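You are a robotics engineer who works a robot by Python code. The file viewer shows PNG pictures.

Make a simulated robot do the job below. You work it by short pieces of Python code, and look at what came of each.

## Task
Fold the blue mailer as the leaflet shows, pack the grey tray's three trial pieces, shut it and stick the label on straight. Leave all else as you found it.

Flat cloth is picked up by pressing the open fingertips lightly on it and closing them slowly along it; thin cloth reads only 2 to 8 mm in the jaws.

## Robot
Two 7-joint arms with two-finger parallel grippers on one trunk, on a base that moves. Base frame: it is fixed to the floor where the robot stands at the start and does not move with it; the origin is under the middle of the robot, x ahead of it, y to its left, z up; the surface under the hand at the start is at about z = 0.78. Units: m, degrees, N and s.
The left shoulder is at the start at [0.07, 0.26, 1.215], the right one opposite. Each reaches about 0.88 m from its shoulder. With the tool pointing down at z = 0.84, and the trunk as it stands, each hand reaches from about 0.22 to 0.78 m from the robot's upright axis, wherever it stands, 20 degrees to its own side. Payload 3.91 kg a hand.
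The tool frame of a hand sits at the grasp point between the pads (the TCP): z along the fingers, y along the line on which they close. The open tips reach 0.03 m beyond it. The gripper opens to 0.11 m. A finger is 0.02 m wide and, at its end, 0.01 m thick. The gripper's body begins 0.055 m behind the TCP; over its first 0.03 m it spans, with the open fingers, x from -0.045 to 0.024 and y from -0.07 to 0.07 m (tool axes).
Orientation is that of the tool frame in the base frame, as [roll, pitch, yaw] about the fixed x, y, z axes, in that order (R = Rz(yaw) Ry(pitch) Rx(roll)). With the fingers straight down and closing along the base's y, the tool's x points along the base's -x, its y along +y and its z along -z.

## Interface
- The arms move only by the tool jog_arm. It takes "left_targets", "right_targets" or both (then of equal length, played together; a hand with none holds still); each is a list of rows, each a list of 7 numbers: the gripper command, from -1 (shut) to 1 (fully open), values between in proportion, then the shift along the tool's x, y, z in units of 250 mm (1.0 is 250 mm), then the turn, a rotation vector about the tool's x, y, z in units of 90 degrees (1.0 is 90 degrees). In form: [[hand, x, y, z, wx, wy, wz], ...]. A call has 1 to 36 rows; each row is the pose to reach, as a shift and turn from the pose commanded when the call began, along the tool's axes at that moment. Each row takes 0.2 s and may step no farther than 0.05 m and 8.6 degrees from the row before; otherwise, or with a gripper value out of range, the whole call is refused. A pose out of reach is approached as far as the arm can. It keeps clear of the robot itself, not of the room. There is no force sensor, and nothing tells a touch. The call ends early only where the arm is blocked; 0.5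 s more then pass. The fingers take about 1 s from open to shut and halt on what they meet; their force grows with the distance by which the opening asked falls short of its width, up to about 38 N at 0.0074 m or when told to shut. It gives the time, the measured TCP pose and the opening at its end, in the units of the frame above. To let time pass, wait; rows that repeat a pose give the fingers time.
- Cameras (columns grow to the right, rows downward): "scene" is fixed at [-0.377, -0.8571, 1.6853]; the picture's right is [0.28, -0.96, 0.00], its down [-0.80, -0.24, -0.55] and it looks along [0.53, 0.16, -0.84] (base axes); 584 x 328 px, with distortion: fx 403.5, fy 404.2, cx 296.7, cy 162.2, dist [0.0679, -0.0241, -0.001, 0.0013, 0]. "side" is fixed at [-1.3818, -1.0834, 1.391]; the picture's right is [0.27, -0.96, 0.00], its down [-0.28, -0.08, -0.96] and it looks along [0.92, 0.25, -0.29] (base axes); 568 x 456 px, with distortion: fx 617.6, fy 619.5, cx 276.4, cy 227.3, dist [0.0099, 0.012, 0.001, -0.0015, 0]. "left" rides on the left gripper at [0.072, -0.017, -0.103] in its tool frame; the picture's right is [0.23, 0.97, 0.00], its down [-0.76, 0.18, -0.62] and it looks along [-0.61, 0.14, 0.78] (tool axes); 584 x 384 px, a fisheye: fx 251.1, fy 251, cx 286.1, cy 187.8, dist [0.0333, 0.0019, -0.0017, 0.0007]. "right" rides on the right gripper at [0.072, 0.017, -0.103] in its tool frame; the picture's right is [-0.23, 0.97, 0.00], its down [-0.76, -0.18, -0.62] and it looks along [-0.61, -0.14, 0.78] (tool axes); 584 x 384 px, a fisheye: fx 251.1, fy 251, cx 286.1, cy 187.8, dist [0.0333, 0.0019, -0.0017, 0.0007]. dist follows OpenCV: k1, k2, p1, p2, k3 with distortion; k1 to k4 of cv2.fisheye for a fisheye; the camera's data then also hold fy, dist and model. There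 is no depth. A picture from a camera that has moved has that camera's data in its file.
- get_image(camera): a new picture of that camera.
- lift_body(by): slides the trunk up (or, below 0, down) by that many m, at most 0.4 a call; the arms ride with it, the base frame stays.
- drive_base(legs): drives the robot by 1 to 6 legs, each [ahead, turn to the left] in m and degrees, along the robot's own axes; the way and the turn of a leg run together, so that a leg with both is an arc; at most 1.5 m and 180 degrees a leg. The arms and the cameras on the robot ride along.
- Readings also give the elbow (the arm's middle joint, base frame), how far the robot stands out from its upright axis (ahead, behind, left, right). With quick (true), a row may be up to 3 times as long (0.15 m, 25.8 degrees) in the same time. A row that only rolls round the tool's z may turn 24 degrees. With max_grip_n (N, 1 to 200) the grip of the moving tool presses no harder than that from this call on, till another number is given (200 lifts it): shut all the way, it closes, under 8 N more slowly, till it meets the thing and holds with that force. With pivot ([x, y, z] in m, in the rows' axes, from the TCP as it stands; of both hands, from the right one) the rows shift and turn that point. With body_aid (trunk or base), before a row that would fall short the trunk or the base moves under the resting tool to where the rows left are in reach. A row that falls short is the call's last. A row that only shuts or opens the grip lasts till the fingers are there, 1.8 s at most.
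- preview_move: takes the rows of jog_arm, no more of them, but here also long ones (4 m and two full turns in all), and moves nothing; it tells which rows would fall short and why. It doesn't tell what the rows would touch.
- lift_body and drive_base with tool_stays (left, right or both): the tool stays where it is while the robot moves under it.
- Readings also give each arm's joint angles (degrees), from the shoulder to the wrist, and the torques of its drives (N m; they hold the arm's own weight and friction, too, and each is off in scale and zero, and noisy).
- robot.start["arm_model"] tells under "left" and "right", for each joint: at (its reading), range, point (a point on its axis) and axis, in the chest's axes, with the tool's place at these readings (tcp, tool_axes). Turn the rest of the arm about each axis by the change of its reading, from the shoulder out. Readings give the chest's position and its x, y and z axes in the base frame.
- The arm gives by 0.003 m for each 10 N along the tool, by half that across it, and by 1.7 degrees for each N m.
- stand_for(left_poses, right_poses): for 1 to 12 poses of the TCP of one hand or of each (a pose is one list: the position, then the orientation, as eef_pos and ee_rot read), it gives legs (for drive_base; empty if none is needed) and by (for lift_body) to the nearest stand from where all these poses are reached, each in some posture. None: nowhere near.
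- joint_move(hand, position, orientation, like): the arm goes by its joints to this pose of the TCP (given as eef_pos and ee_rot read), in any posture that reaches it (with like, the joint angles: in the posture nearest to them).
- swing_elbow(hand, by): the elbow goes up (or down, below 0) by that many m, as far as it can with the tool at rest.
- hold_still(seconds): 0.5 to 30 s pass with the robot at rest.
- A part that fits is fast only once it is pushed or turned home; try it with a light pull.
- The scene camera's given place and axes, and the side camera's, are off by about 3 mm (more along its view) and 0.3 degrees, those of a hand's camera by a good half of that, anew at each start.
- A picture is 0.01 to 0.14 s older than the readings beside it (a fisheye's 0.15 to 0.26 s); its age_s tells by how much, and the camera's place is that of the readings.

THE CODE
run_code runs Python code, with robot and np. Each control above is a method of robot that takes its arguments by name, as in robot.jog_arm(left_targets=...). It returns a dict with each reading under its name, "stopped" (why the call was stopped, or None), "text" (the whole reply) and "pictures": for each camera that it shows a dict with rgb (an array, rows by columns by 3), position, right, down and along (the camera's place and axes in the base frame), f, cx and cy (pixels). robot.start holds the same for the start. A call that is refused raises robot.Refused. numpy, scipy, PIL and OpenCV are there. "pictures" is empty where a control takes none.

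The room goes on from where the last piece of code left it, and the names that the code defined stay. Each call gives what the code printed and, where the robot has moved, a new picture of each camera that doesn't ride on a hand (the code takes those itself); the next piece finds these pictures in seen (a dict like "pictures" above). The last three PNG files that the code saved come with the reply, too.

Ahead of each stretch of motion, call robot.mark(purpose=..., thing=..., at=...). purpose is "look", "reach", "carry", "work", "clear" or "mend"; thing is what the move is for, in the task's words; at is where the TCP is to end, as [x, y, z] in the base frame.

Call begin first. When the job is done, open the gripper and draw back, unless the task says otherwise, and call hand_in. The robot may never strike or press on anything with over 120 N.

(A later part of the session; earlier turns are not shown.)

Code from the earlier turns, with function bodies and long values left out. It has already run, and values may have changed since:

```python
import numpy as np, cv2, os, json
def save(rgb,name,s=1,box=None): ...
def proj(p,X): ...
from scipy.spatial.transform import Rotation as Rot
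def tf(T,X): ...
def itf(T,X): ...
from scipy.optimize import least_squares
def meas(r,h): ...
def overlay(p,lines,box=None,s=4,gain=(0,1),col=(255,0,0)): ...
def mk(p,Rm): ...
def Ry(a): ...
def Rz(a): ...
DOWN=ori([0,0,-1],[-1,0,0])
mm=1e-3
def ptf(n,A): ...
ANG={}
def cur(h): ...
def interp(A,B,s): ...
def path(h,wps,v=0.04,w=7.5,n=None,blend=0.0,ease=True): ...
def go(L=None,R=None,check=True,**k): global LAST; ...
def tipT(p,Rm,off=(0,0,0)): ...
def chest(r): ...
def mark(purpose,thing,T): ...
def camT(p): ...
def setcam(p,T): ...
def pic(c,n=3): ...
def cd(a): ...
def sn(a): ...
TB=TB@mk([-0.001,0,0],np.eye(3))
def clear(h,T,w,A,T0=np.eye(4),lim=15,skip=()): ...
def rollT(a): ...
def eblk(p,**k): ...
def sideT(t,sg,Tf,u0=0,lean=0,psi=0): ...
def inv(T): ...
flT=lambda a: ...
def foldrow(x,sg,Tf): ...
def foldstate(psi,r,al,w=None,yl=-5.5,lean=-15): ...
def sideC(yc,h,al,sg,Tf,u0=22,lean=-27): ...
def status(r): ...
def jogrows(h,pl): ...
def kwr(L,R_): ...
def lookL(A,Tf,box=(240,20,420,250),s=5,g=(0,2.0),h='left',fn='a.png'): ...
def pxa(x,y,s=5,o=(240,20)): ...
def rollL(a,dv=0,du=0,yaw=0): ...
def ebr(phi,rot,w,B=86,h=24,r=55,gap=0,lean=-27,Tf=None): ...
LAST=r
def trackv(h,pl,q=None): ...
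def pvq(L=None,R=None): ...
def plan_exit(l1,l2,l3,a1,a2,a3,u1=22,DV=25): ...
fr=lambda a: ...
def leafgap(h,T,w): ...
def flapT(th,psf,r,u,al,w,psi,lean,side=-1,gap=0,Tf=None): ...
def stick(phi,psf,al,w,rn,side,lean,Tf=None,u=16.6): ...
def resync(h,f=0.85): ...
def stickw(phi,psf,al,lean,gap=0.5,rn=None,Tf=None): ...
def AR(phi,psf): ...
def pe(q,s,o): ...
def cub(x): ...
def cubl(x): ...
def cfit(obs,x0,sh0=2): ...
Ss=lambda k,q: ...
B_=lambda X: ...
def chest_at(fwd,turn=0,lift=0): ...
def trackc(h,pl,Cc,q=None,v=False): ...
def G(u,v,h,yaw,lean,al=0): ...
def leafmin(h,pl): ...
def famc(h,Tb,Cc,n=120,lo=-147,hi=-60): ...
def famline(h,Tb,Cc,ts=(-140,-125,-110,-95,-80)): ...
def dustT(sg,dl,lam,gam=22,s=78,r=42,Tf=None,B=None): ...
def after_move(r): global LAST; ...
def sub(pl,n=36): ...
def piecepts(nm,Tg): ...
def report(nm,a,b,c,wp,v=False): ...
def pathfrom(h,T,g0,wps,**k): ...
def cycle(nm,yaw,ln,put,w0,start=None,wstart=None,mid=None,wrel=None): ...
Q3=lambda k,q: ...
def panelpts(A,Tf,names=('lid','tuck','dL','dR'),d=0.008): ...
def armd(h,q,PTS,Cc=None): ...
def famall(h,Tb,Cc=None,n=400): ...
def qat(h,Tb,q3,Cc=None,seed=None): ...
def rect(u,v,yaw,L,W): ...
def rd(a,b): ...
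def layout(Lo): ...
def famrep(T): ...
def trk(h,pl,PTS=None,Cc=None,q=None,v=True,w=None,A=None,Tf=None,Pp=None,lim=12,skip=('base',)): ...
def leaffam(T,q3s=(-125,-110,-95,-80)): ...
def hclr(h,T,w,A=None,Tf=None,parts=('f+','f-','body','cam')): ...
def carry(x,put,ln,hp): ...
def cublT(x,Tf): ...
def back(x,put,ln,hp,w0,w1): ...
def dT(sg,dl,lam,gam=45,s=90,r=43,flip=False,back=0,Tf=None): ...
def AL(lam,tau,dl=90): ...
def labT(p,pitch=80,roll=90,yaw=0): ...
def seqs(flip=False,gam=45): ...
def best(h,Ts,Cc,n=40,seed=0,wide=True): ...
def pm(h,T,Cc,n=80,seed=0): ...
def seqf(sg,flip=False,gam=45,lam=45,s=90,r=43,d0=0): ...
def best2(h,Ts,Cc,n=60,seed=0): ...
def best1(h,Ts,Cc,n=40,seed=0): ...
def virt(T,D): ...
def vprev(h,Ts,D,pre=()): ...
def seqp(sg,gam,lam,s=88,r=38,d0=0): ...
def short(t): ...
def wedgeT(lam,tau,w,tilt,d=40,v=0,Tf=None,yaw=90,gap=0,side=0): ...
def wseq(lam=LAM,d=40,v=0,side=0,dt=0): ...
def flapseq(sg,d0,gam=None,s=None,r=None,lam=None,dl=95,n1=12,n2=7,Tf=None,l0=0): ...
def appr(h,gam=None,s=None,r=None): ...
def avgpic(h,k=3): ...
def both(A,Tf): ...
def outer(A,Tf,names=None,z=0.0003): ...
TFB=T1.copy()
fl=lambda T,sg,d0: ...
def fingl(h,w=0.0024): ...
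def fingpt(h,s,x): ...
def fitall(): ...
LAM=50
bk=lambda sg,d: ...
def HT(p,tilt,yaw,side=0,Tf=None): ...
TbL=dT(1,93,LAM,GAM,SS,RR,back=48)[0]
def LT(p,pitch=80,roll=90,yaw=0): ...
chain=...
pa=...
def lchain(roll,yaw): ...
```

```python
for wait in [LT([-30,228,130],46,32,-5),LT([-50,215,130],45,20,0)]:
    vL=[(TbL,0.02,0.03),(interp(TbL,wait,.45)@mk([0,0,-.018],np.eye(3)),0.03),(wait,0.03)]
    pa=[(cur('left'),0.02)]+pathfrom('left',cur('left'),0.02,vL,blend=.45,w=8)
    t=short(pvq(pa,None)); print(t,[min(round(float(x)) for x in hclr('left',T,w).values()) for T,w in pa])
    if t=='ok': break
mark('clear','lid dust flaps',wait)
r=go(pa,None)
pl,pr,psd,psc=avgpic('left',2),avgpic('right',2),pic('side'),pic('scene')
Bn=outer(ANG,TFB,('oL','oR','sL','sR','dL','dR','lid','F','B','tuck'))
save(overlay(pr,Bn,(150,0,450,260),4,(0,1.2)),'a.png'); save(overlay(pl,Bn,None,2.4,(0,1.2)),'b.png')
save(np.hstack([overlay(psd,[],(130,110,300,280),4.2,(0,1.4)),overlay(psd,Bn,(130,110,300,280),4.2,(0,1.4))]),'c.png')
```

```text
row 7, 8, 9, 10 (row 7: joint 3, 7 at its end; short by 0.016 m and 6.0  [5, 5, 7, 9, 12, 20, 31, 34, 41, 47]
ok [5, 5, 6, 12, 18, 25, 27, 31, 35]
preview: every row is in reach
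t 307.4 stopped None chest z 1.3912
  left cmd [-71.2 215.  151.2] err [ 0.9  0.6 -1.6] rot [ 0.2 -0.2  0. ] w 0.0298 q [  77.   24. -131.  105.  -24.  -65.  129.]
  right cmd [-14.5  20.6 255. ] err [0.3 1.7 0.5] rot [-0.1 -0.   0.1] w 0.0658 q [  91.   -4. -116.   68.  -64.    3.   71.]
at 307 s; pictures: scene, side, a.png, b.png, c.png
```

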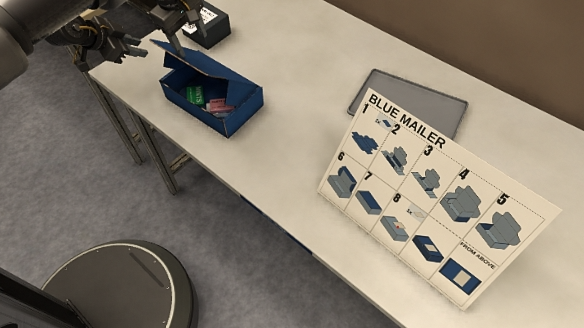

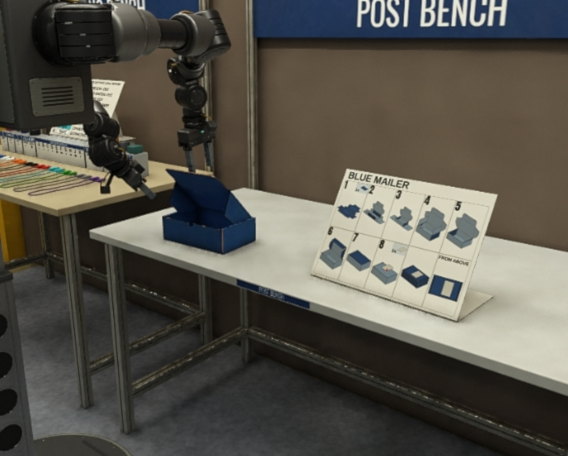

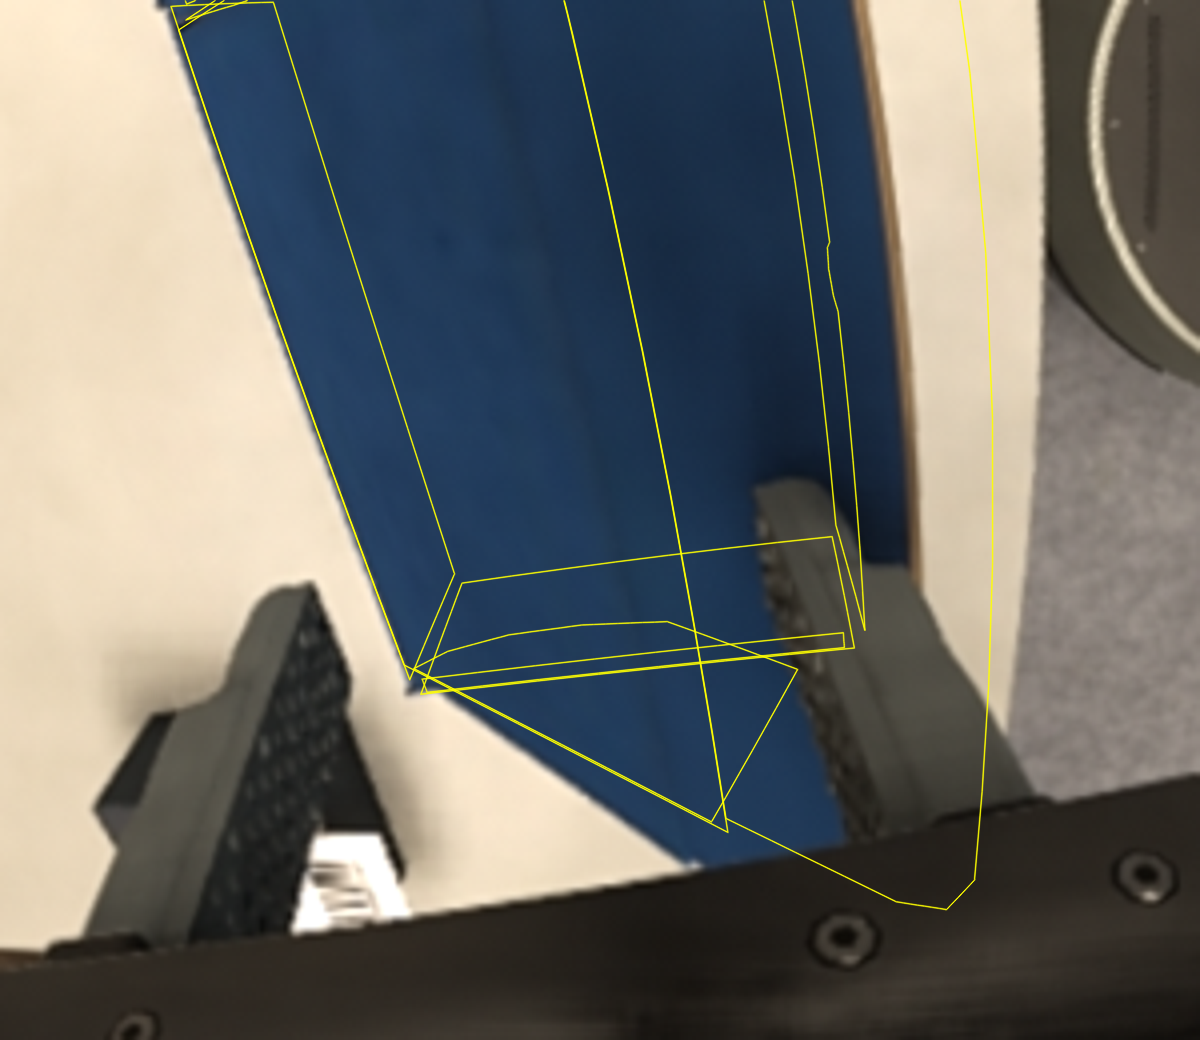

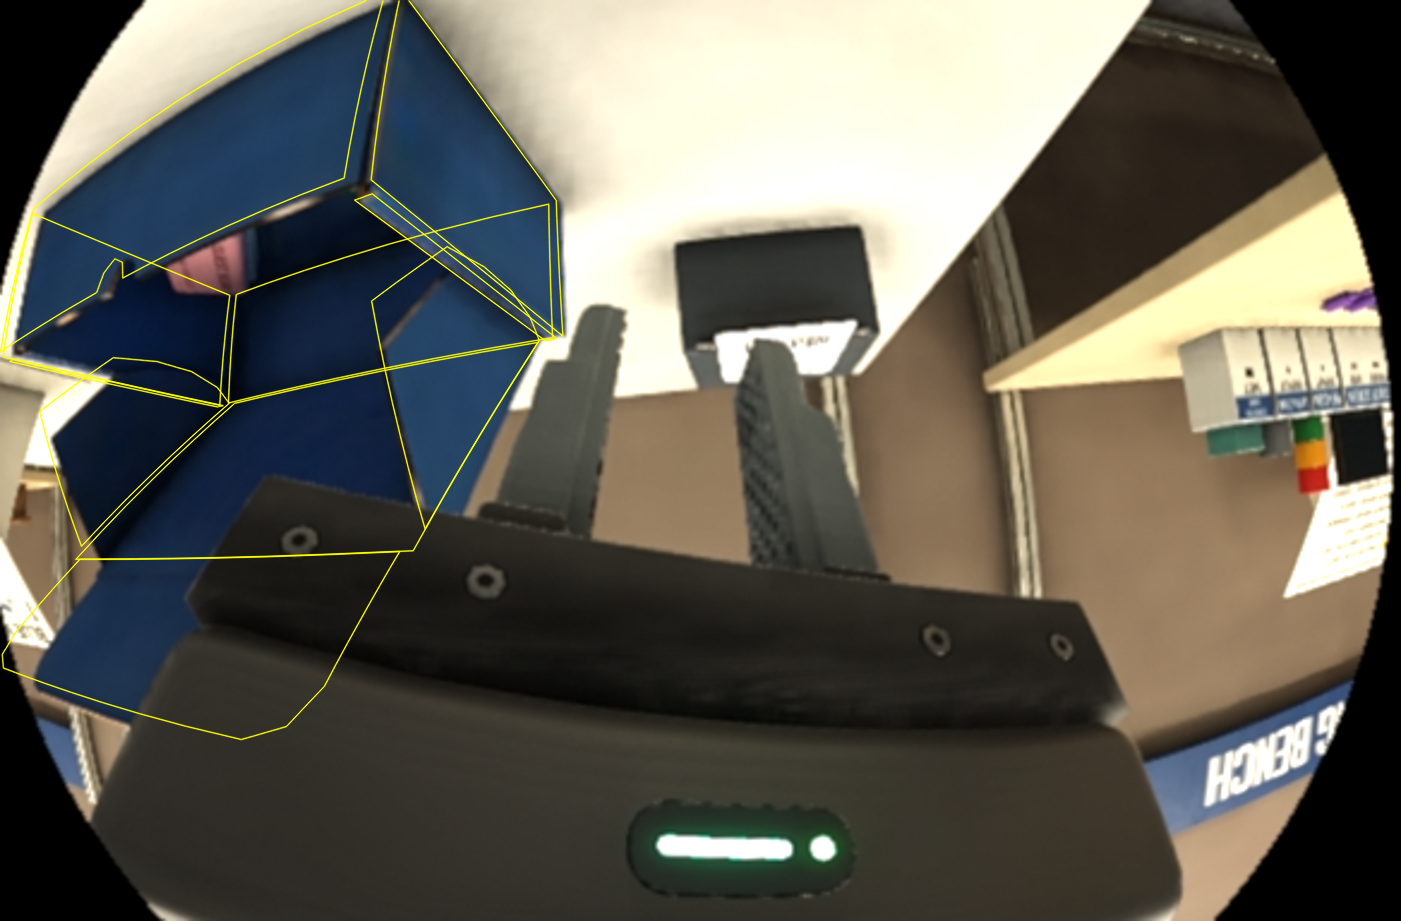

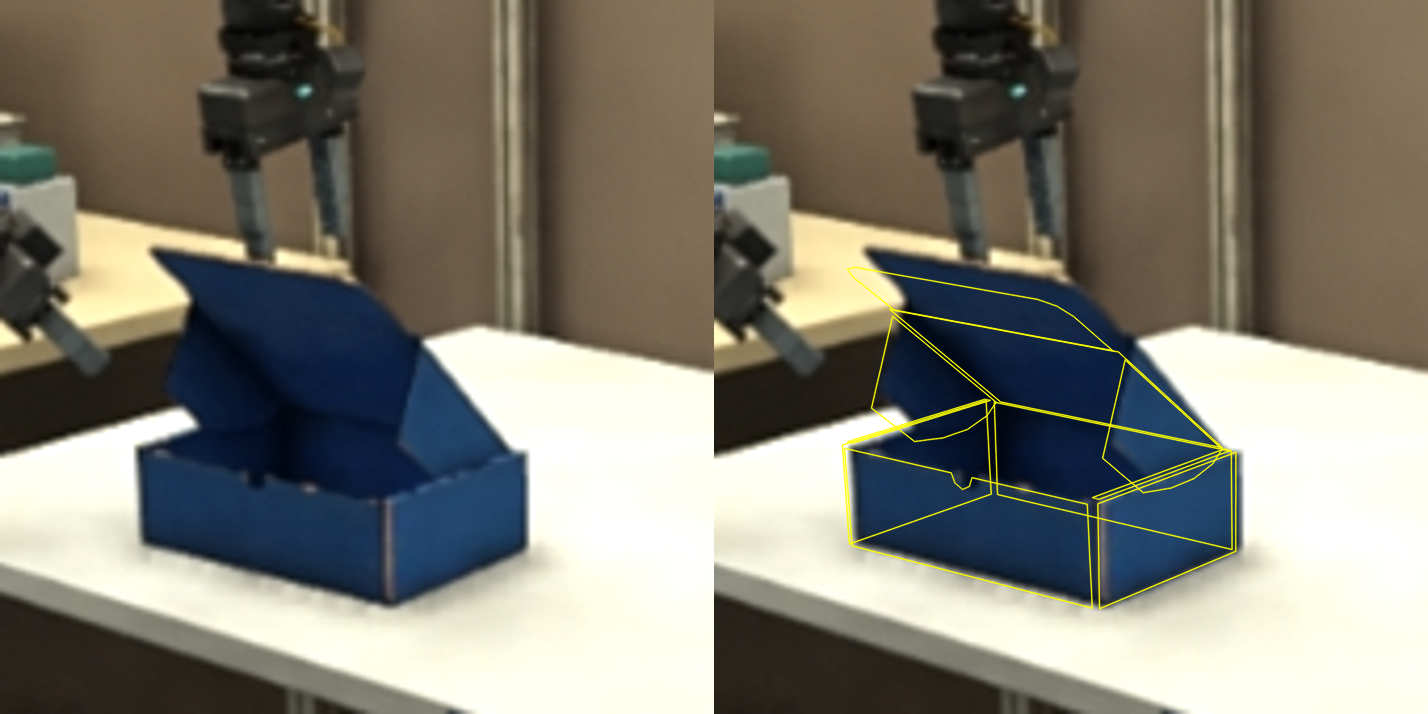

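```python
def gfit(pts,lines,T0,A,free,sig=(3,3,0.3,0.05,0.05,1.5),camrot=0.4):
    """pts: (pic,panel,P,px,scale,origin); lines: (pic,panel,P0,P1,px,scale,origin); each camera may turn a little"""
    cams=[]; [cams.append(o[0]) for o in pts+lines if not any(o[0] is c for c in cams)]
    nf=len(free)
    def geo(x):
        T=T0@mk(x[:3]*mm,Rot.from_rotvec(np.radians(x[3:6])).as_matrix()); B=dict(A); B.update(zip(free,x[6:6+nf])); return T,B
    def res(x):
        T,B=geo(x); out=[]
        cs=[setcam(c,camT(c)@mk([0,0,0],Rot.from_rotvec(np.radians(x[6+nf+3*i:9+nf+3*i])).as_matrix())) for i,c in enumerate(cams)]
        cam=lambda p:cs[[p is c for c in cams].index(True)]
        for p,n,P,q,sc,org in pts: out+=list(proj(cam(p),tf(TB@T@ptf(n,B),np.array([P])*mm))[0]-((np.array(q)+.5)/sc-.5+np.array(org)))
        for p,n,P0,P1,q,sc,org in lines:
            uv=proj(cam(p),tf(TB@T@ptf(n,B),np.linspace(P0,P1,60)*mm)); z=(np.array(q)+.5)/sc-.5+np.array(org)
            i=min(np.linalg.norm(uv-z,axis=1).argmin(),58); t=uv[i+1]-uv[i]; t/=np.linalg.norm(t); out.append(t[0]*(z-uv[i])[1]-t[1]*(z-uv[i])[0])
        return np.array(out)
    x0=np.r_[np.zeros(6),[A.get(k,0) for k in free],np.zeros(3*len(cams))].astype(float)
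    wc=np.concatenate([np.full(3,1/(camrot if c['model']=='fisheye' else 0.1)) for c in cams])
    sol=least_squares(lambda x:np.r_[res(x),x[:6]/np.array(sig),(x[6:6+nf]-x0[6:6+nf])/30,x[6+nf:]*wc],x0,loss='soft_l1'); x=sol.x
    sd=np.sqrt(np.diag(np.linalg.inv(sol.jac.T@sol.jac))); T,B=geo(x)
    print('shift',x[:3].round(1),'yaw',x[5].round(1),'sd',sd[[0,1,5]].round(1),{k:(round(float(x[6+i]),1),round(float(sd[6+i]),1)) for i,k in enumerate(free)},'cams',x[6+nf:].round(1))
    print('res',res(x).round(1)); return T,B
o4=(150,0); oS=(130,110); Z=(0,0)
pts=[(pr,'lid',(299.5,109.5,.3),(697,866),4,o4),(pr,'oL',(76.5,196,.3),(408,692),4,o4),
(pl,'dR',(271,-175.3,1.4),(53,437),2.4,Z),(pl,'dL',(271,175.3,1.4),(381,346),2.4,Z),(pl,'oL',(-76.5,196,1.4),(370,187),2.4,Z),(pl,'oL',(76.5,196,.3),(565,337),2.4,Z),(pl,'oL',(76.5,120,.3),(562,205),2.4,Z),(pl,'F',(-141.5,0,1.4),(120,266),2.4,Z),(pl,'oR',(-76.5,-196,1.4),(14,355),2.4,Z),(pl,'tuck',(363,-99,1.4),(36,682),2.4,Z),
(psd,'lid',(299.5,109.5,1.4),(191,297),4.2,oS),(psd,'lid',(299.5,-109.5,1.4),(420,336),4.2,oS),(psd,'tuck',(366,93,1.4),(151,249),4.2,oS),(psd,'oR',(76.5,-196,.3),(527,452),4.2,oS),(psd,'oL',(-76.5,196,.3),(136,449),4.2,oS),(psd,'oR',(-76.5,-120,.3),(392,603),4.2,oS)]
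lines=[(pr,'tuck',(369,-86,.3),(369,86,.3),q,4,o4) for q in [(853,10),(888,250),(908,480)]]+[(pr,'tuck',(299.5,-104,.3),(299.5,104,.3),q,4,o4) for q in [(505,130),(580,450),(650,720)]]+[(pr,'lid',(151.5,-109,.3),(151.5,109,.3),q,4,o4) for q in [(203,100),(310,400),(395,640)]]+[(pl,'tuck',(369,-86,1.4),(369,86,1.4),(120,719),2.4,Z)]
T1,A1=gfit(pts,lines,TFB,dict(ANG,lid=43,tuck=3),('lid','tuck','F','dL','dR'))
Bn=outer(A1,T1,('oL','oR','sL','sR','dL','dR','lid','F','B','tuck'))
save(overlay(pr,Bn,(150,0,450,260),3.5,(0,1.2)),'a.png'); save(overlay(pl,Bn,(0,0,300,320),3,(0,1.2)),'b.png')
print(clear('right',inv(TB)@meas(LAST,'right'),0.0658,A1,T1,lim=10))
```

```text
shift [ 3.7 -0.7 -0. ] yaw 0.6 sd [1.1 1.2 0.3] {'lid': (44.9, 0.4), 'tuck': (3.3, 0.9), 'F': (87.1, 1.3), 'dL': (88.5, 1.0), 'dR': (90.9, 3.3)} cams [-0.  -0.3 -0.4  0.1 -0.1 -0.1  0.  -0.   0. ]
res [-3.8 -0.7  3.1  0.4  0.2  0.6  0.1  1.4  0.1 -0.2  0.4  0.2 -1.1 -1.
  0.5 -1.9 -0.6  1.1  0.  -2.5 -0.6 -0.5 -0.1 -0.1  0.6 -0.   0.1 -0.
 -0.6 -0.7  0.3  1.3  0.1 -0.2 -0.2  0.7  2.1  0.2 -1.6 -1.6 -0.3 -0.6]
f+/tuck:-0.2
at 307 s; pictures: a.png, b.png
```

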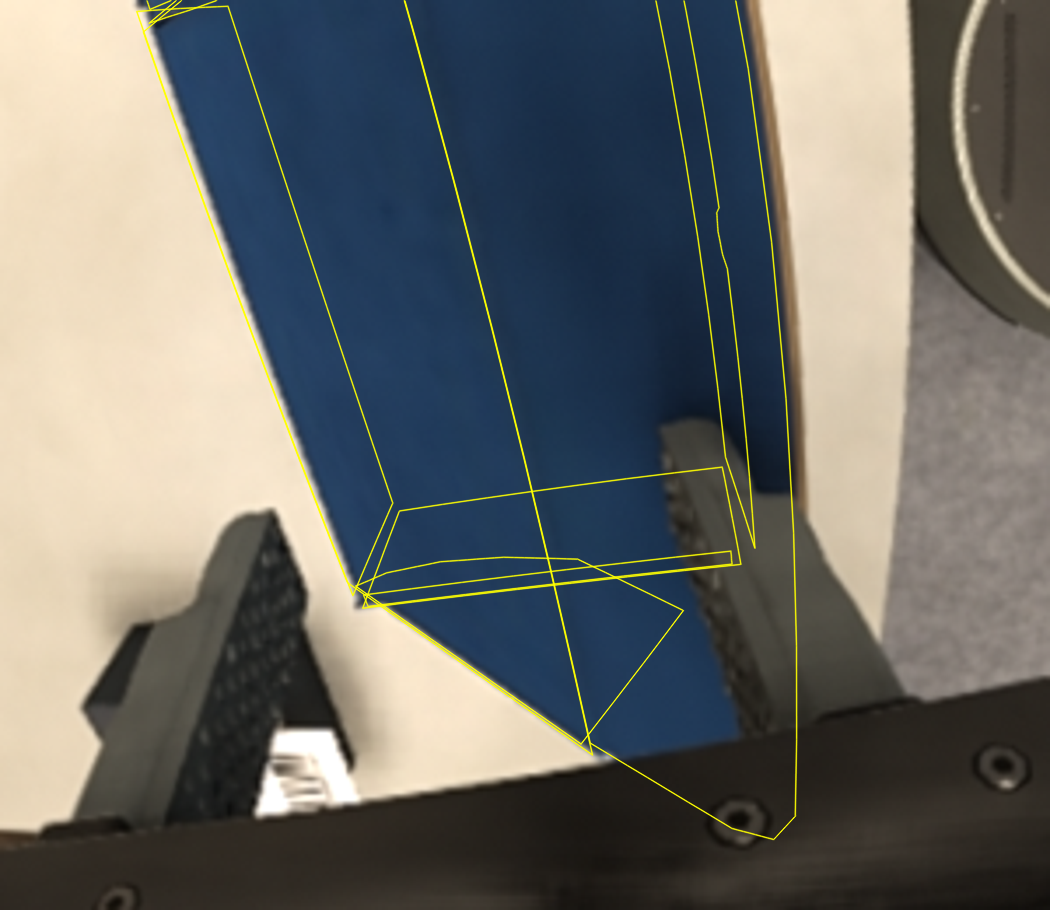

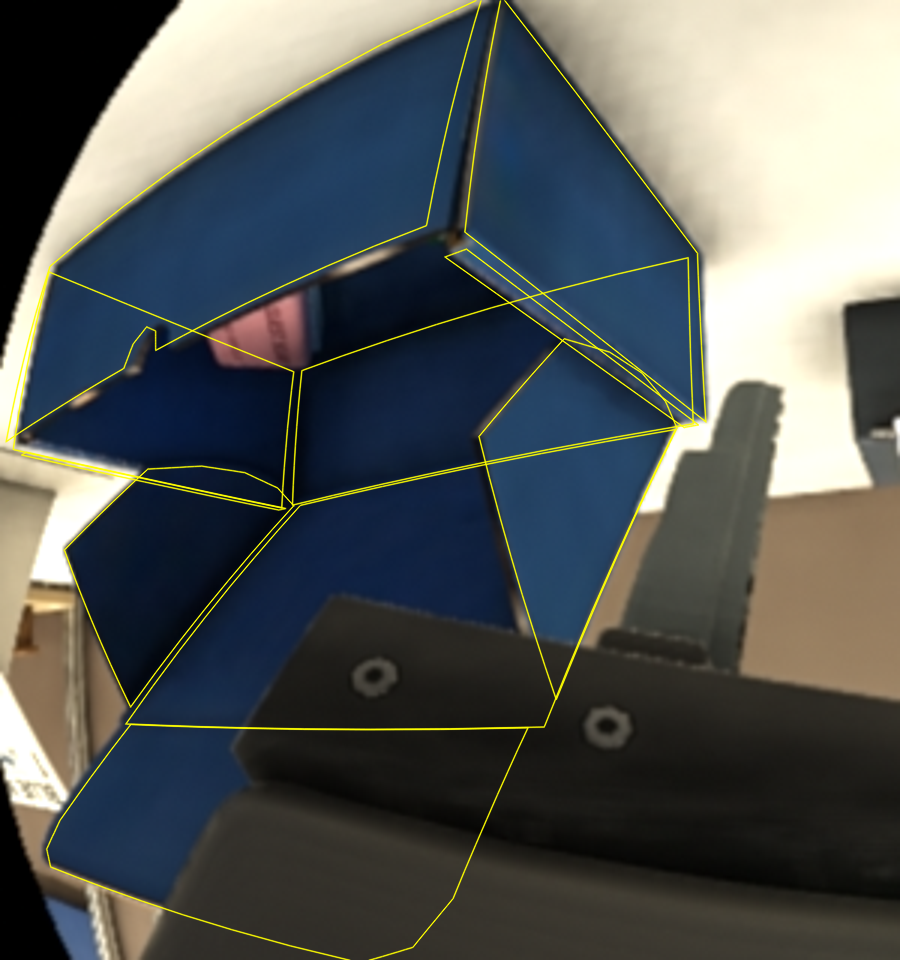

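```python
T1,A1=gfit(pts[1:],lines,TFB,dict(ANG,lid=43,tuck=3),('lid','tuck','F','dL','dR','B'))
TFB=T1.copy(); TFB[2,3]=0; ANG.update({k:float(A1[k]) for k in('lid','tuck','F','B')}); ANG.update(dL=89.5,dR=89.5)
lam0=ANG['lid']+ANG['B']-90
Tm=inv(TB)@meas(LAST,'right')
for y in (0.0329,0.0424): print(itf(TFB@ptf('tuck',ANG),tf(Tm,np.array([[0,y,.03]])))*1e3-[299.5,0,0])
print('lam',lam0,(TFB[:3,3]*1e3).round(1),np.degrees(np.arctan2(TFB[1,0],TFB[0,0])).round(1))
def grip2(lam,tau,d,a,v=0,gap=0,Tf=None):
    """finger tips' inner edges on the tuck (at d) and on the lid (at a from the crease)"""
    Tf=TFB if Tf is None else Tf; A=AL(lam,tau)
    Pt=tf(ptf('tuck',A),np.array([[299.5+d,v,0.3]])*mm)[0]*1e3; Pl=tf(ptf('lid',A),np.array([[299.5-a,v,0.3]])*mm)[0]*1e3
    e=Pl-Pt; w=np.linalg.norm(e); e/=w; tilt=np.degrees(np.arctan2(e[2],e[0])); w+=gap
    return Tf@tipT(Pt+e*w/2,Ry(-tilt)@Rz(90)@DOWN),w*mm,tilt
for lam,tau in [(48,70),(49,80),(50,90),(50,100),(52,110),(54,118),(60,118),(67,118)]:
    T,w,tilt=grip2(lam,tau,52,46); A=AL(lam,tau)
    tip=tf(ptf('tuck',A),np.array([[369,0,.3]])*mm)[0]*1e3
    print(lam,tau,'w',round(w*1e3,1),'tilt',round(tilt,1),'tip',tip.round(0),clear('right',T,w,A,TFB,lim=12,skip=('lid','tuck')))
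print('front wall top inner',tf(ptf('F',ANG),np.array([[-152,30,2.6]])*mm)[0]*1e3)
```

```text
shift [ 5.2 -1.4 -0.1] yaw 0.6 sd [1.3 1.2 0.3] {'lid': (42.0, 1.7), 'tuck': (3.3, 0.9), 'F': (86.4, 1.4), 'dL': (86.9, 1.4), 'dR': (94.2, 3.7), 'B': (91.9, 1.4)} cams [-0.1 -0.1 -0.4 -0.1 -0.1 -0.1  0.1 -0.   0. ]
res [ 0.9 -0.1  0.1  0.5  0.1  1.4  0.3  0.2  0.1 -0.2 -1.3 -1.2  0.5 -2.2
  0.2  0.9 -0.3 -2.1 -0.8 -0.5 -0.3 -0.1  0.4 -0.2  0.3  0.1 -0.3 -0.6
  0.6  1.4  0.2 -0.2 -0.3  0.5  1.8 -0.1 -1.3 -1.4 -0.2 -1.4]
[[45.92775017  3.55061718 -6.36118979]]
[[51.93737969  3.62954834  0.99599193]]
lam 43.92978533075211 [14.1 20.9  0. ] 4.2
48 70 w 82.5 tilt -4.6 tip [-98.   0. 145.] 
49 80 w 77.6 tilt 1.8 tip [-93.   0. 132.] 
50 90 w 72.1 tilt 8.4 tip [-86.   0. 120.] 
50 100 w 66.1 tilt 14.0 tip [-76.   0. 113.] 
52 110 w 59.5 tilt 21.7 tip [-66.   0. 103.] 
54 118 w 54.0 tilt 28.5 tip [-57.   0.  96.] 
60 118 w 54.0 tilt 34.5 tip [-59.   0.  82.] 
67 118 w 54.0 tilt 41.5 tip [-58.   0.  66.] f+/F:10
front wall top inner [-80.88334248  30.          77.57371099]
at 307 s; pictures: none, as the robot has not moved
```

```python
D0=52.5; V0=3
st=[(lam0,3.3,77,47,0.6),(lam0,3.3,88,D0,0.3)]+[(lam0+(47-lam0)*(t/62)**.6,t,88,D0,0) for t in (11,21,31,41,50,57,62)]
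pa=[(wedgeT(l,t,w,8 if t<30 else 8-(t-30)/32*8,d,V0,gap=g)[0],w*mm) for l,t,w,d,g in st]
print([ (clear('right',T,w,AL(s[0],s[1]),TFB,lim=12,skip=('tuck',))) for (T,w),s in zip(pa,st)])
mark('work','tuck flap of the lid',pa[-1][0])
r=go(None,pa)
def view(A,Tf=None,boxr=(150,0,450,260)):
    global pl,pr,psd,psc
    Tf=TFB if Tf is None else Tf
    pl,pr,psd,psc=avgpic('left',2),avgpic('right',2),pic('side'),pic('scene')
    Bn=outer(A,Tf,('oL','oR','sL','sR','dL','dR','lid','F','B','tuck'))
    save(overlay(pr,Bn,boxr,4,(0,1.3)),'a.png'); save(np.hstack([overlay(pl,[],(0,0,260,320),3,(0,1.5)),overlay(pl,Bn,(0,0,260,320),3,(0,1.5))]),'b.png')
    save(np.hstack([overlay(psd,[],(130,110,300,280),4.2,(0,1.4)),overlay(psd,Bn,(130,110,300,280),4.2,(0,1.4))]),'c.png')
view(AL(47,62))
```

```text
['', '', '', '', '', '', '', '', '']
preview: every row is in reach
t 309.5 stopped None chest z 1.3889
  left cmd [-71.2 215.  151.2] err [ 0.9  0.5 -2. ] rot [ 0.1 -0.2  0.2] w 0.0298 q [  77.   24. -131.  105.  -24.  -65.  129.]
  right cmd [-26.5  21.  192.8] err [-0.6  1.1  2.1] rot [ 0.1  0.5 -0.1] w 0.0881 q [  85.   -9. -121.   54.  -62.   13.   64.]
at 310 s; pictures: scene, side, a.png, b.png, c.png
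```

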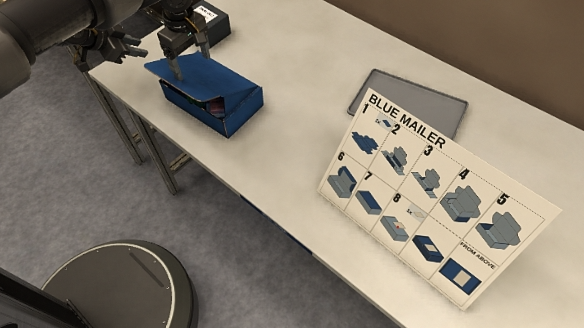

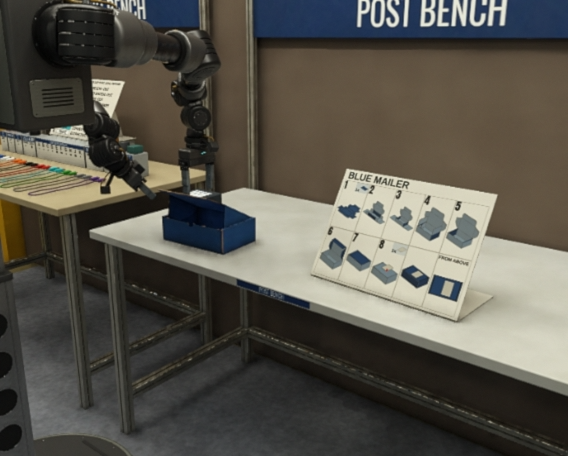

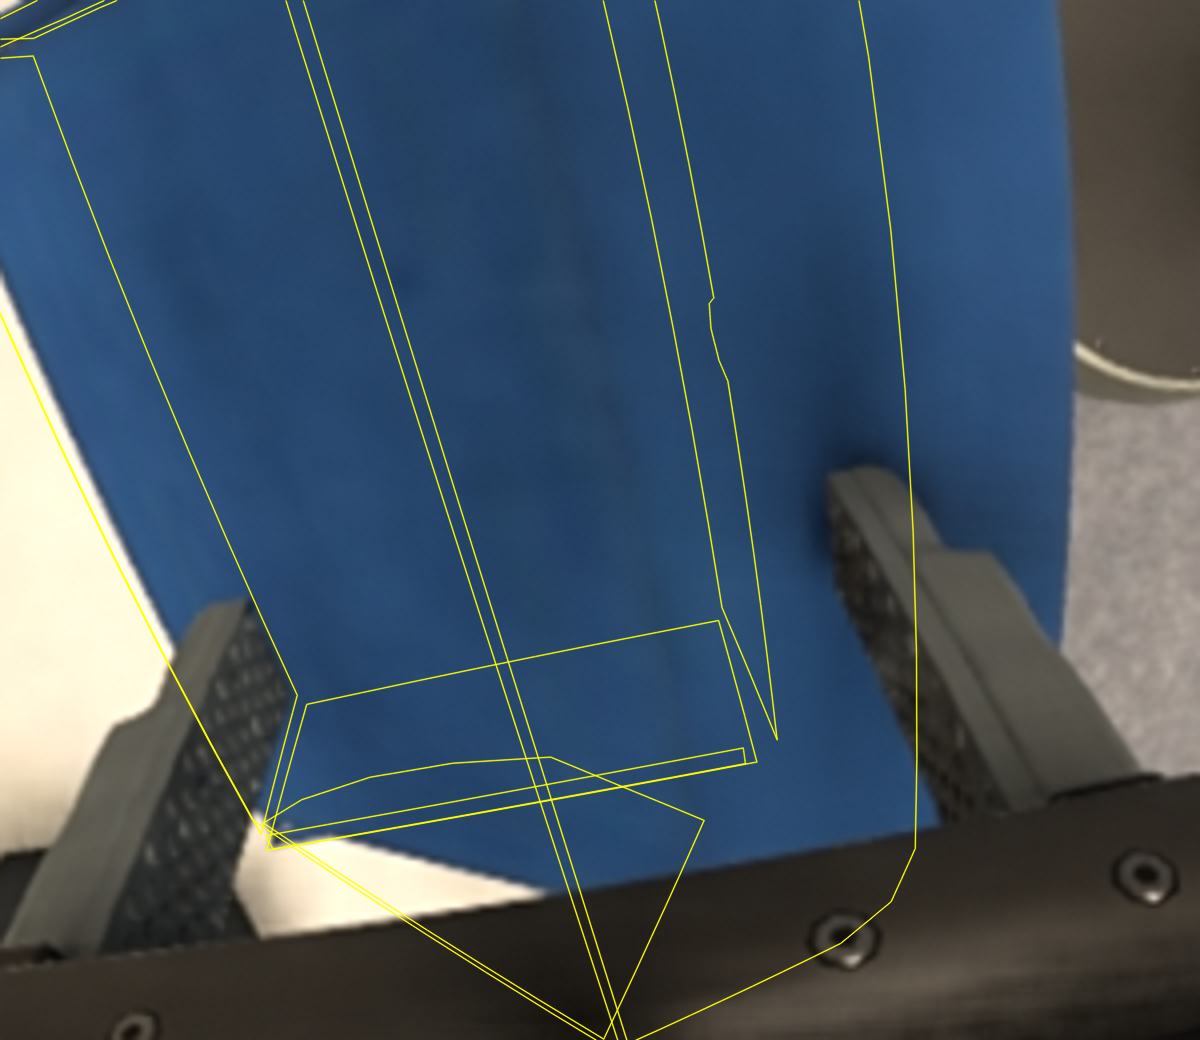

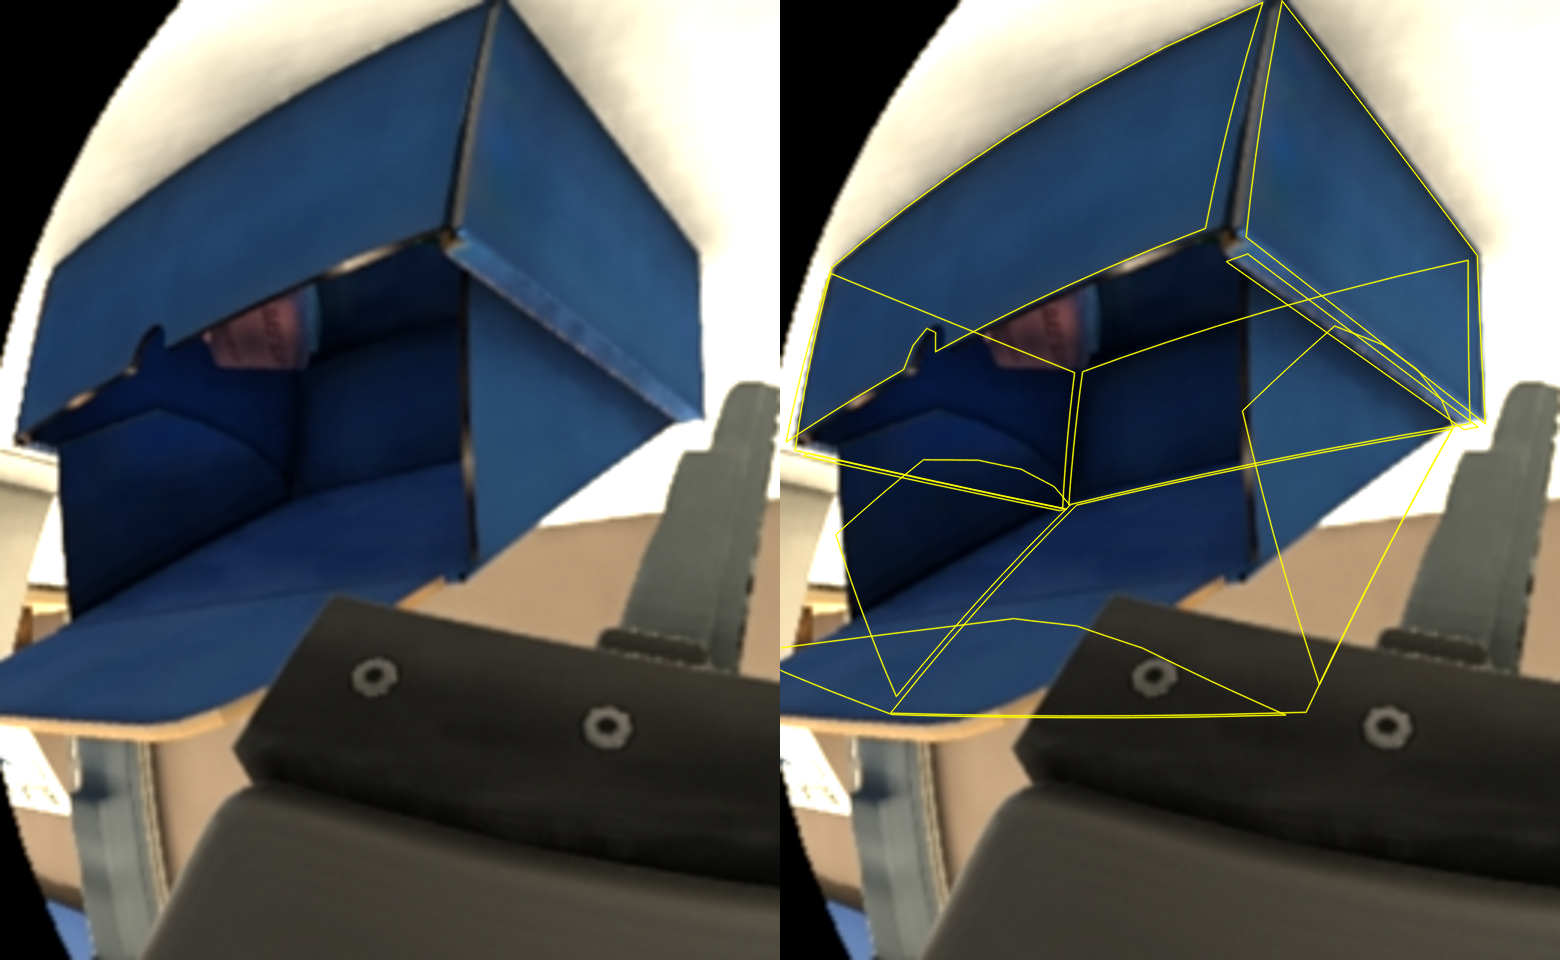

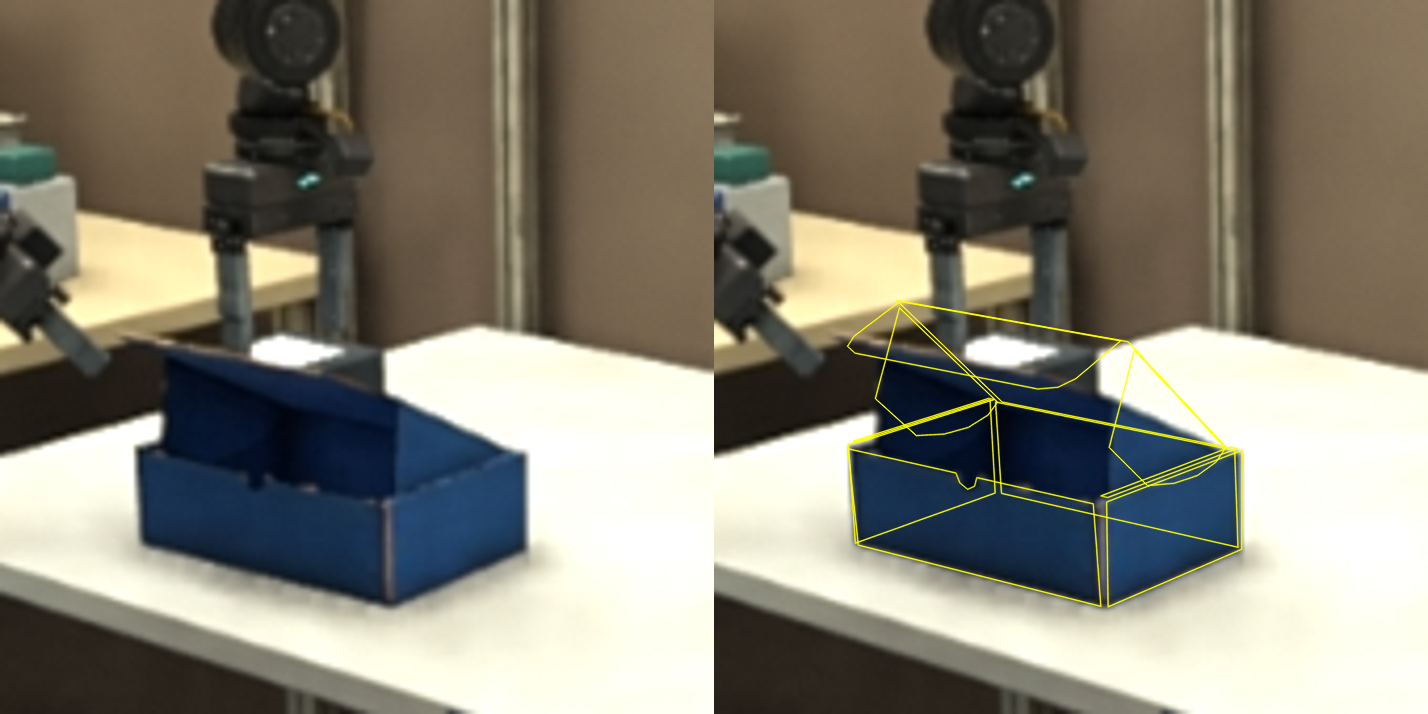

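```python
S3=3
pts=[(pr,'oL',(76.5,196,.3),(258,840),4,o4),
(pl,'lid',(299.5,109.5,1.4),(463,579),3,Z),(pl,'dL',(292,109.5,1.4),(476,563),3,Z),(pl,'dR',(292,-109.5,1.4),(74,617),3,Z),(pl,'dR',(216,-175.3,1.4),(158,408),3,Z),(pl,'oL',(-76.5,196,1.4),(462,233),3,Z),(pl,'oL',(76.5,196,.3),(706,421),3,Z),(pl,'oL',(76.5,120,.3),(702,256),3,Z),(pl,'F',(-141.5,0,1.4),(152,332),3,Z),(pl,'oR',(-76.5,-196,1.4),(18,443),3,Z),(pl,'tuck',(369,86,1.4),(150,731),3,Z),
(psd,'lid',(299.5,109.5,1.4),(164,353),4.2,oS),(psd,'lid',(299.5,-109.5,1.4),(398,401),4.2,oS),(psd,'tuck',(366,93,1.4),(120,335),4.2,oS),(psd,'oR',(76.5,-196,.3),(527,452),4.2,oS),(psd,'oL',(-76.5,196,.3),(136,449),4.2,oS),(psd,'oR',(-76.5,-120,.3),(392,603),4.2,oS)]
lines=[(pr,'tuck',(369,-86,.3),(369,86,.3),q,4,o4) for q in [(1058,30),(1075,300),(1064,620)]]+[(pr,'tuck',(299.5,-104,.3),(299.5,104,.3),q,4,o4) for q in [(590,270),(645,540),(695,790)]]+[(pr,'lid',(151.5,-109,.3),(151.5,109,.3),q,4,o4) for q in [(12,290),(95,480),(170,640)]]+[(pr,'lid',(151.5,109.5,.3),(299.5,109.5,.3),q,4,o4) for q in [(380,848),(530,886)]]+[(pl,'tuck',(369,-86,1.4),(369,86,1.4),(20,724),3,Z),(pl,'lid',(151.5,109.5,.3),(299.5,109.5,.3),(560,510),3,Z)]
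T1,A1=gfit(pts,lines,TFB,dict(ANG,lid=62,tuck=10),('lid','tuck','F','B'),sig=(2,2,.3,.05,.05,.7))
print('lam',A1['lid']+A1['B']-90)
Tm=inv(TB)@meas(LAST,'right')
for y in (0.044,0.0535): print(itf(T1@ptf('tuck',A1),tf(Tm,np.array([[0,y,.03]])))*1e3-[299.5,0,0])
Bn=outer(A1,T1,('oL','oR','sL','sR','dL','dR','lid','F','B','tuck'))
save(overlay(pr,Bn,(130,0,450,260),3.5,(0,1.2)),'a.png'); save(overlay(pl,Bn,(0,0,300,320),3,(0,1.2)),'b.png')
```

```text
shift [-0.1  0.6 -0.3] yaw 0.3 sd [1.1 1.1 0.3] {'lid': (59.1, 1.0), 'tuck': (3.8, 0.9), 'F': (87.2, 1.3), 'B': (92.4, 0.8)} cams [-0.3 -0.1 -0.7  0.1 -0.  -0.2  0.1 -0.   0. ]
res [ 3.1  0.8 -1.3 -0.4  0.8 -0.6 -0.4  1.   0.1  0.1 -0.1  0.9  0.5  0.8
 -0.7 -0.4  0.4 -1.3 -0.   1.3  0.4  0.2 -0.2 -0.3 -0.6 -1.2 -0.7 -0.4
  0.5  0.3 -0.2 -0.3  1.   1.7  3.3  2.3  1.8 -1.7 -0.8 -1.1 -2.  -1.4
 -0.6  0.8  0.7  0.9 -0.5]
lam 61.45567612551028
[[33.45301393  4.29636282 -1.84116546]]
[[42.11138998  4.36600743  2.06750103]]
at 310 s; pictures: a.png, b.png
```

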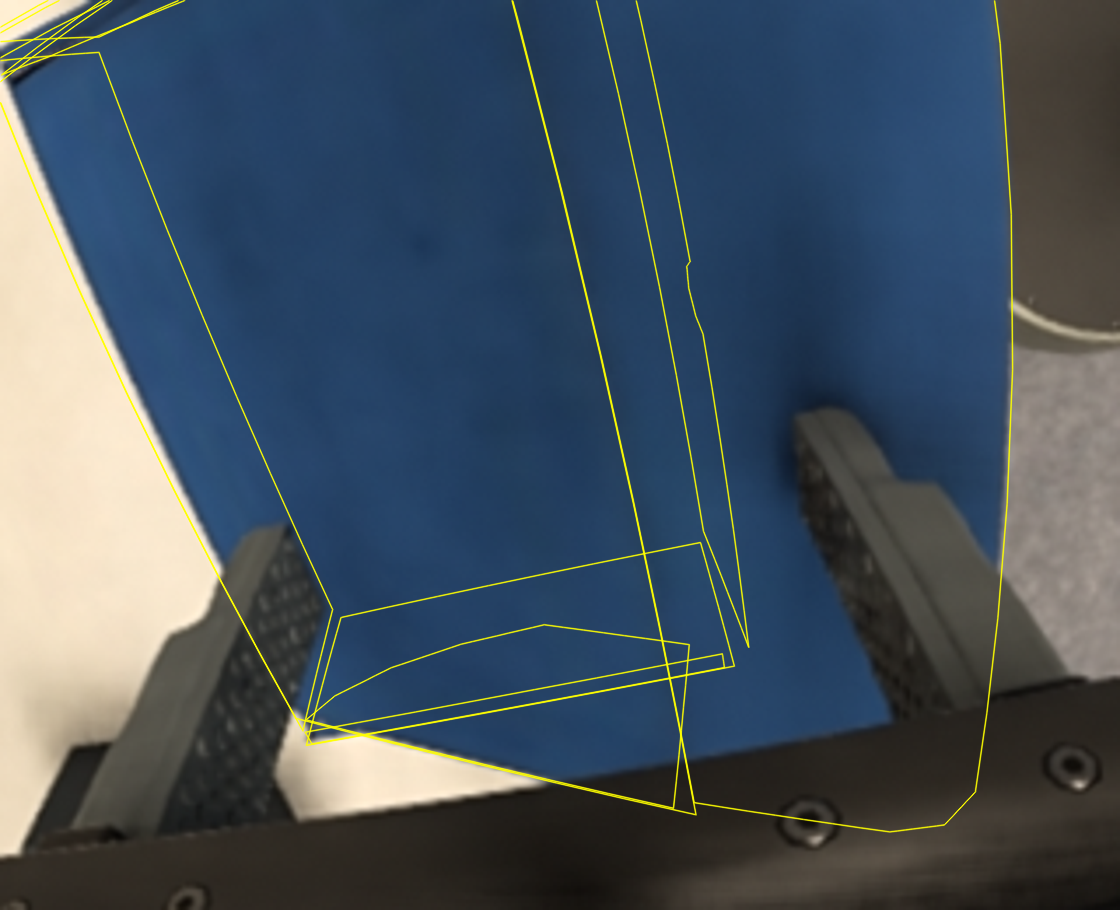

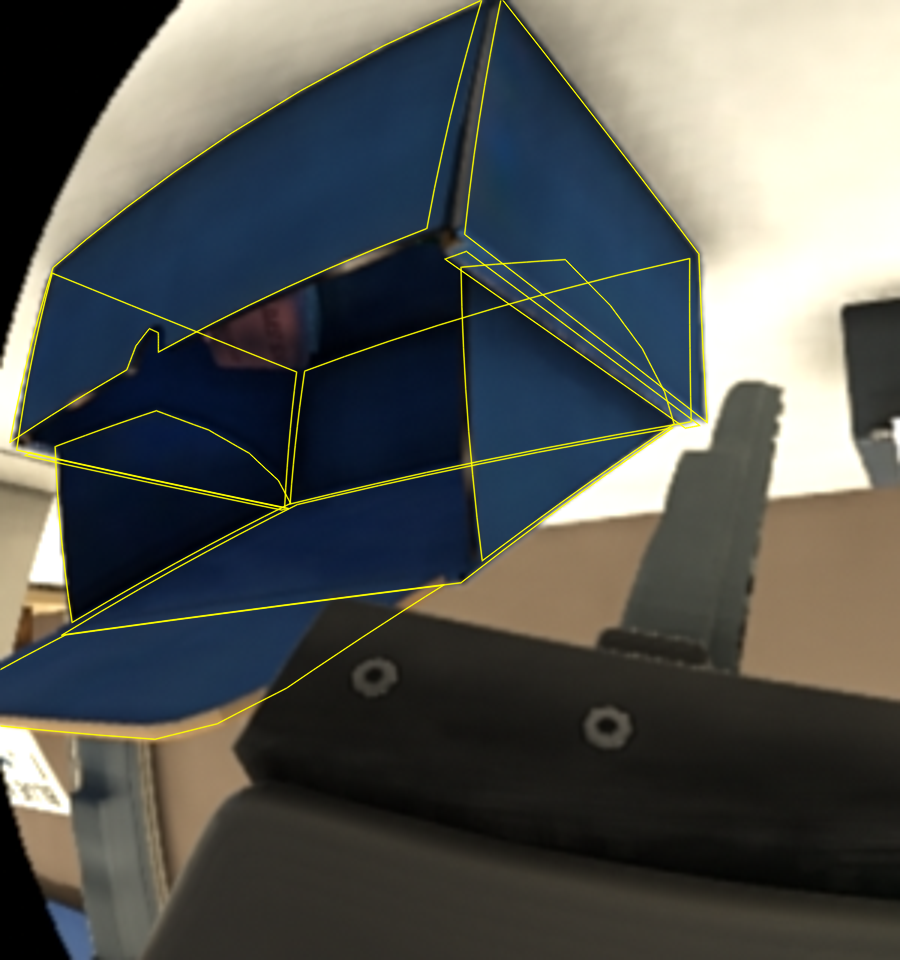

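```python
TFB=T1.copy(); TFB[2,3]=0; ANG.update({k:float(A1[k]) for k in('lid','tuck','F','B')}); lam0=ANG['lid']+ANG['B']-90; tau0=ANG['tuck']
def sideT(lam,tau,de=15,d=43,v=84,back=0,flip=False,Tf=None):
    Tf=TFB if Tf is None else Tf; A=AL(lam,tau); e=np.array([1.,0,0]); vv=np.array([0,1.,0])
    z=-(cd(de)*vv+sn(de)*e); x=-(cd(de)*e-sn(de)*vv)
    if flip: x=-x
    return Tf@ptf('tuck',A)@tipT([299.5+d,v,1.5],np.c_[x,np.cross(z,x),z])@mk([0,0,-back*mm],np.eye(3))
def rollseq(de,flip,n=8,lam1=54,tau1=99,**k):
    return [(sideT(lam0+(lam1-lam0)*min(1,1.5*s),tau0+(tau1-tau0)*s,de,flip=flip,**k),0.) for s in np.linspace(0,1,n+1)[1:]]
for flip in (False,True):
  for de in (0,15,28,40):
    pre=sideT(lam0,tau0,de,back=50,flip=flip); Tg=sideT(lam0,tau0,de,flip=flip)
    pa=path('left',[(pre,0.03)],blend=.4,w=8)
    seq=sub(pa,14)+[(Tg,.02)]+rollseq(de,flip)+[(sideT(54,99,de,back=45,flip=flip),.008)]
    m,Q=best2('left',[T for T,w in seq[len(sub(pa,14))-1:]],chest(LAST),60)
    print(flip,de,len(pa),'of',len(seq),short(pvq(seq,None)),'| best',round(m),Q[0].round(0),Q[-2].round(0),'|',clear('left',seq[-2][0],.0024,AL(54,95),TFB,lim=22,skip=('tuck',)))
```

```text
False 0 16 of 24 ok | best 38 [ 37.  32. -66.  60. -34.  57. -45.] [  43.   21.  -88.   41.    2.   67. -107.] | f+/dL:14 f-/dL:0.6
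False 15 15 of 24 row 24 (row 24: the arm is stretched; short by 0.023 m and 0.0  | best -4 [ 19.  35. -42.  82. -34.  29. -43.] [  36.   10.  -73.   21.   -0.   83. -114.] | f+/dL:15 f-/oL:21.9 f-/sL:20.4 f-/dL:0.2 wrist/table:13.3
False 28 14 of 24 row 23, 24 (row 23: the arm is stretched; short by 0.009 m and 10.0  | best -60 [  5.   1.  21.  89. -82. -13. -64.] [  33.    4.  -62.   11.    0.   94. -115.] | f+/F:21.3 f+/oL:19.4 f+/sL:19.8 f+/dL:15.8 f-/F:18.1 f-/eFL:16.2 f-/oL:11.2 f-/sL:10.4 f-/iL:14.3 f-/dL:0.5 body/table:12.8 body/F:20 body/eFL:18.1 body/oL:14.5 body/iL:21.9 wrist/table:-32.2
False 40 13 of 23 row 22, 23 (row 22: the arm is stretched; short by 0.015 m and 15.0  | best -68 [ -2.  26. -23. 107. -27.  -9. -48.] [  33.   -2.  -53.    2.   -0.  104. -117.] | f+/F:12 f+/eFL:14.3 f+/oL:14.2 f+/sL:16.3 f+/iL:17.7 f+/dL:16.6 f-/F:6.8 f-/eFL:5.3 f-/oL:0.8 f-/sL:1 f-/iL:4.6 f-/dL:1 body/table:-2.6 body/base:16.6 body/F:3 body/eFL:0.5 body/oL:0.5 body/iL:4.5 wrist/table:-68.1
True 0 16 of 24 ok | best 38 [ 37.  32. -63.  58. -39.  56. 131.] [ 43.  21. -87.  41.  -0.  67.  71.] | f+/dL:0.6 f-/dL:14
True 15 16 of 24 row 24 (row 24: the arm is stretched; short by 0.023 m and 0.0  | best -3 [ 18.  35. -40.  82. -36.  29. 136.] [ 36.  10. -73.  21.  -0.  83.  66.] | f+/oL:21.9 f+/sL:20.4 f+/dL:0.2 f-/dL:15 cam/table:4.8 wrist/table:13.3
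True 28 16 of 24 row 23, 24 (row 23: the arm is stretched; short by 0.01 m and 8.0  | best -239 [  60.  -23.  126.  101.  -19. -115.  -21.] [  43.  -14.  119.   35.    0. -115. -116.] | f+/F:18.1 f+/eFL:16.2 f+/oL:11.2 f+/sL:10.4 f+/iL:14.3 f+/dL:0.5 f-/F:21.3 f-/oL:19.4 f-/sL:19.8 f-/dL:15.8 cam/table:-17.8 wrist/table:-32.2
True 40 15 of 24 row 23, 24 (row 23: the arm is stretched; short by 0.016 m and 14.0  | best -62 [ -3.  24. -20. 107. -30. -10. 131.] [ 25.   9. -52.  31.  -0.  88.  63.] | f+/F:6.8 f+/eFL:5.3 f+/oL:0.8 f+/sL:1 f+/iL:4.6 f+/dL:1 f-/F:12 f-/eFL:14.3 f-/oL:14.2 f-/sL:16.3 f-/iL:17.7 f-/dL:16.6 body/table:11.7 body/F:15.9 body/eFL:14 body/oL:10.2 body/iL:17.7 cam/table:-32.3 wrist/table:-68.1
at 310 s; pictures: scene, side
```

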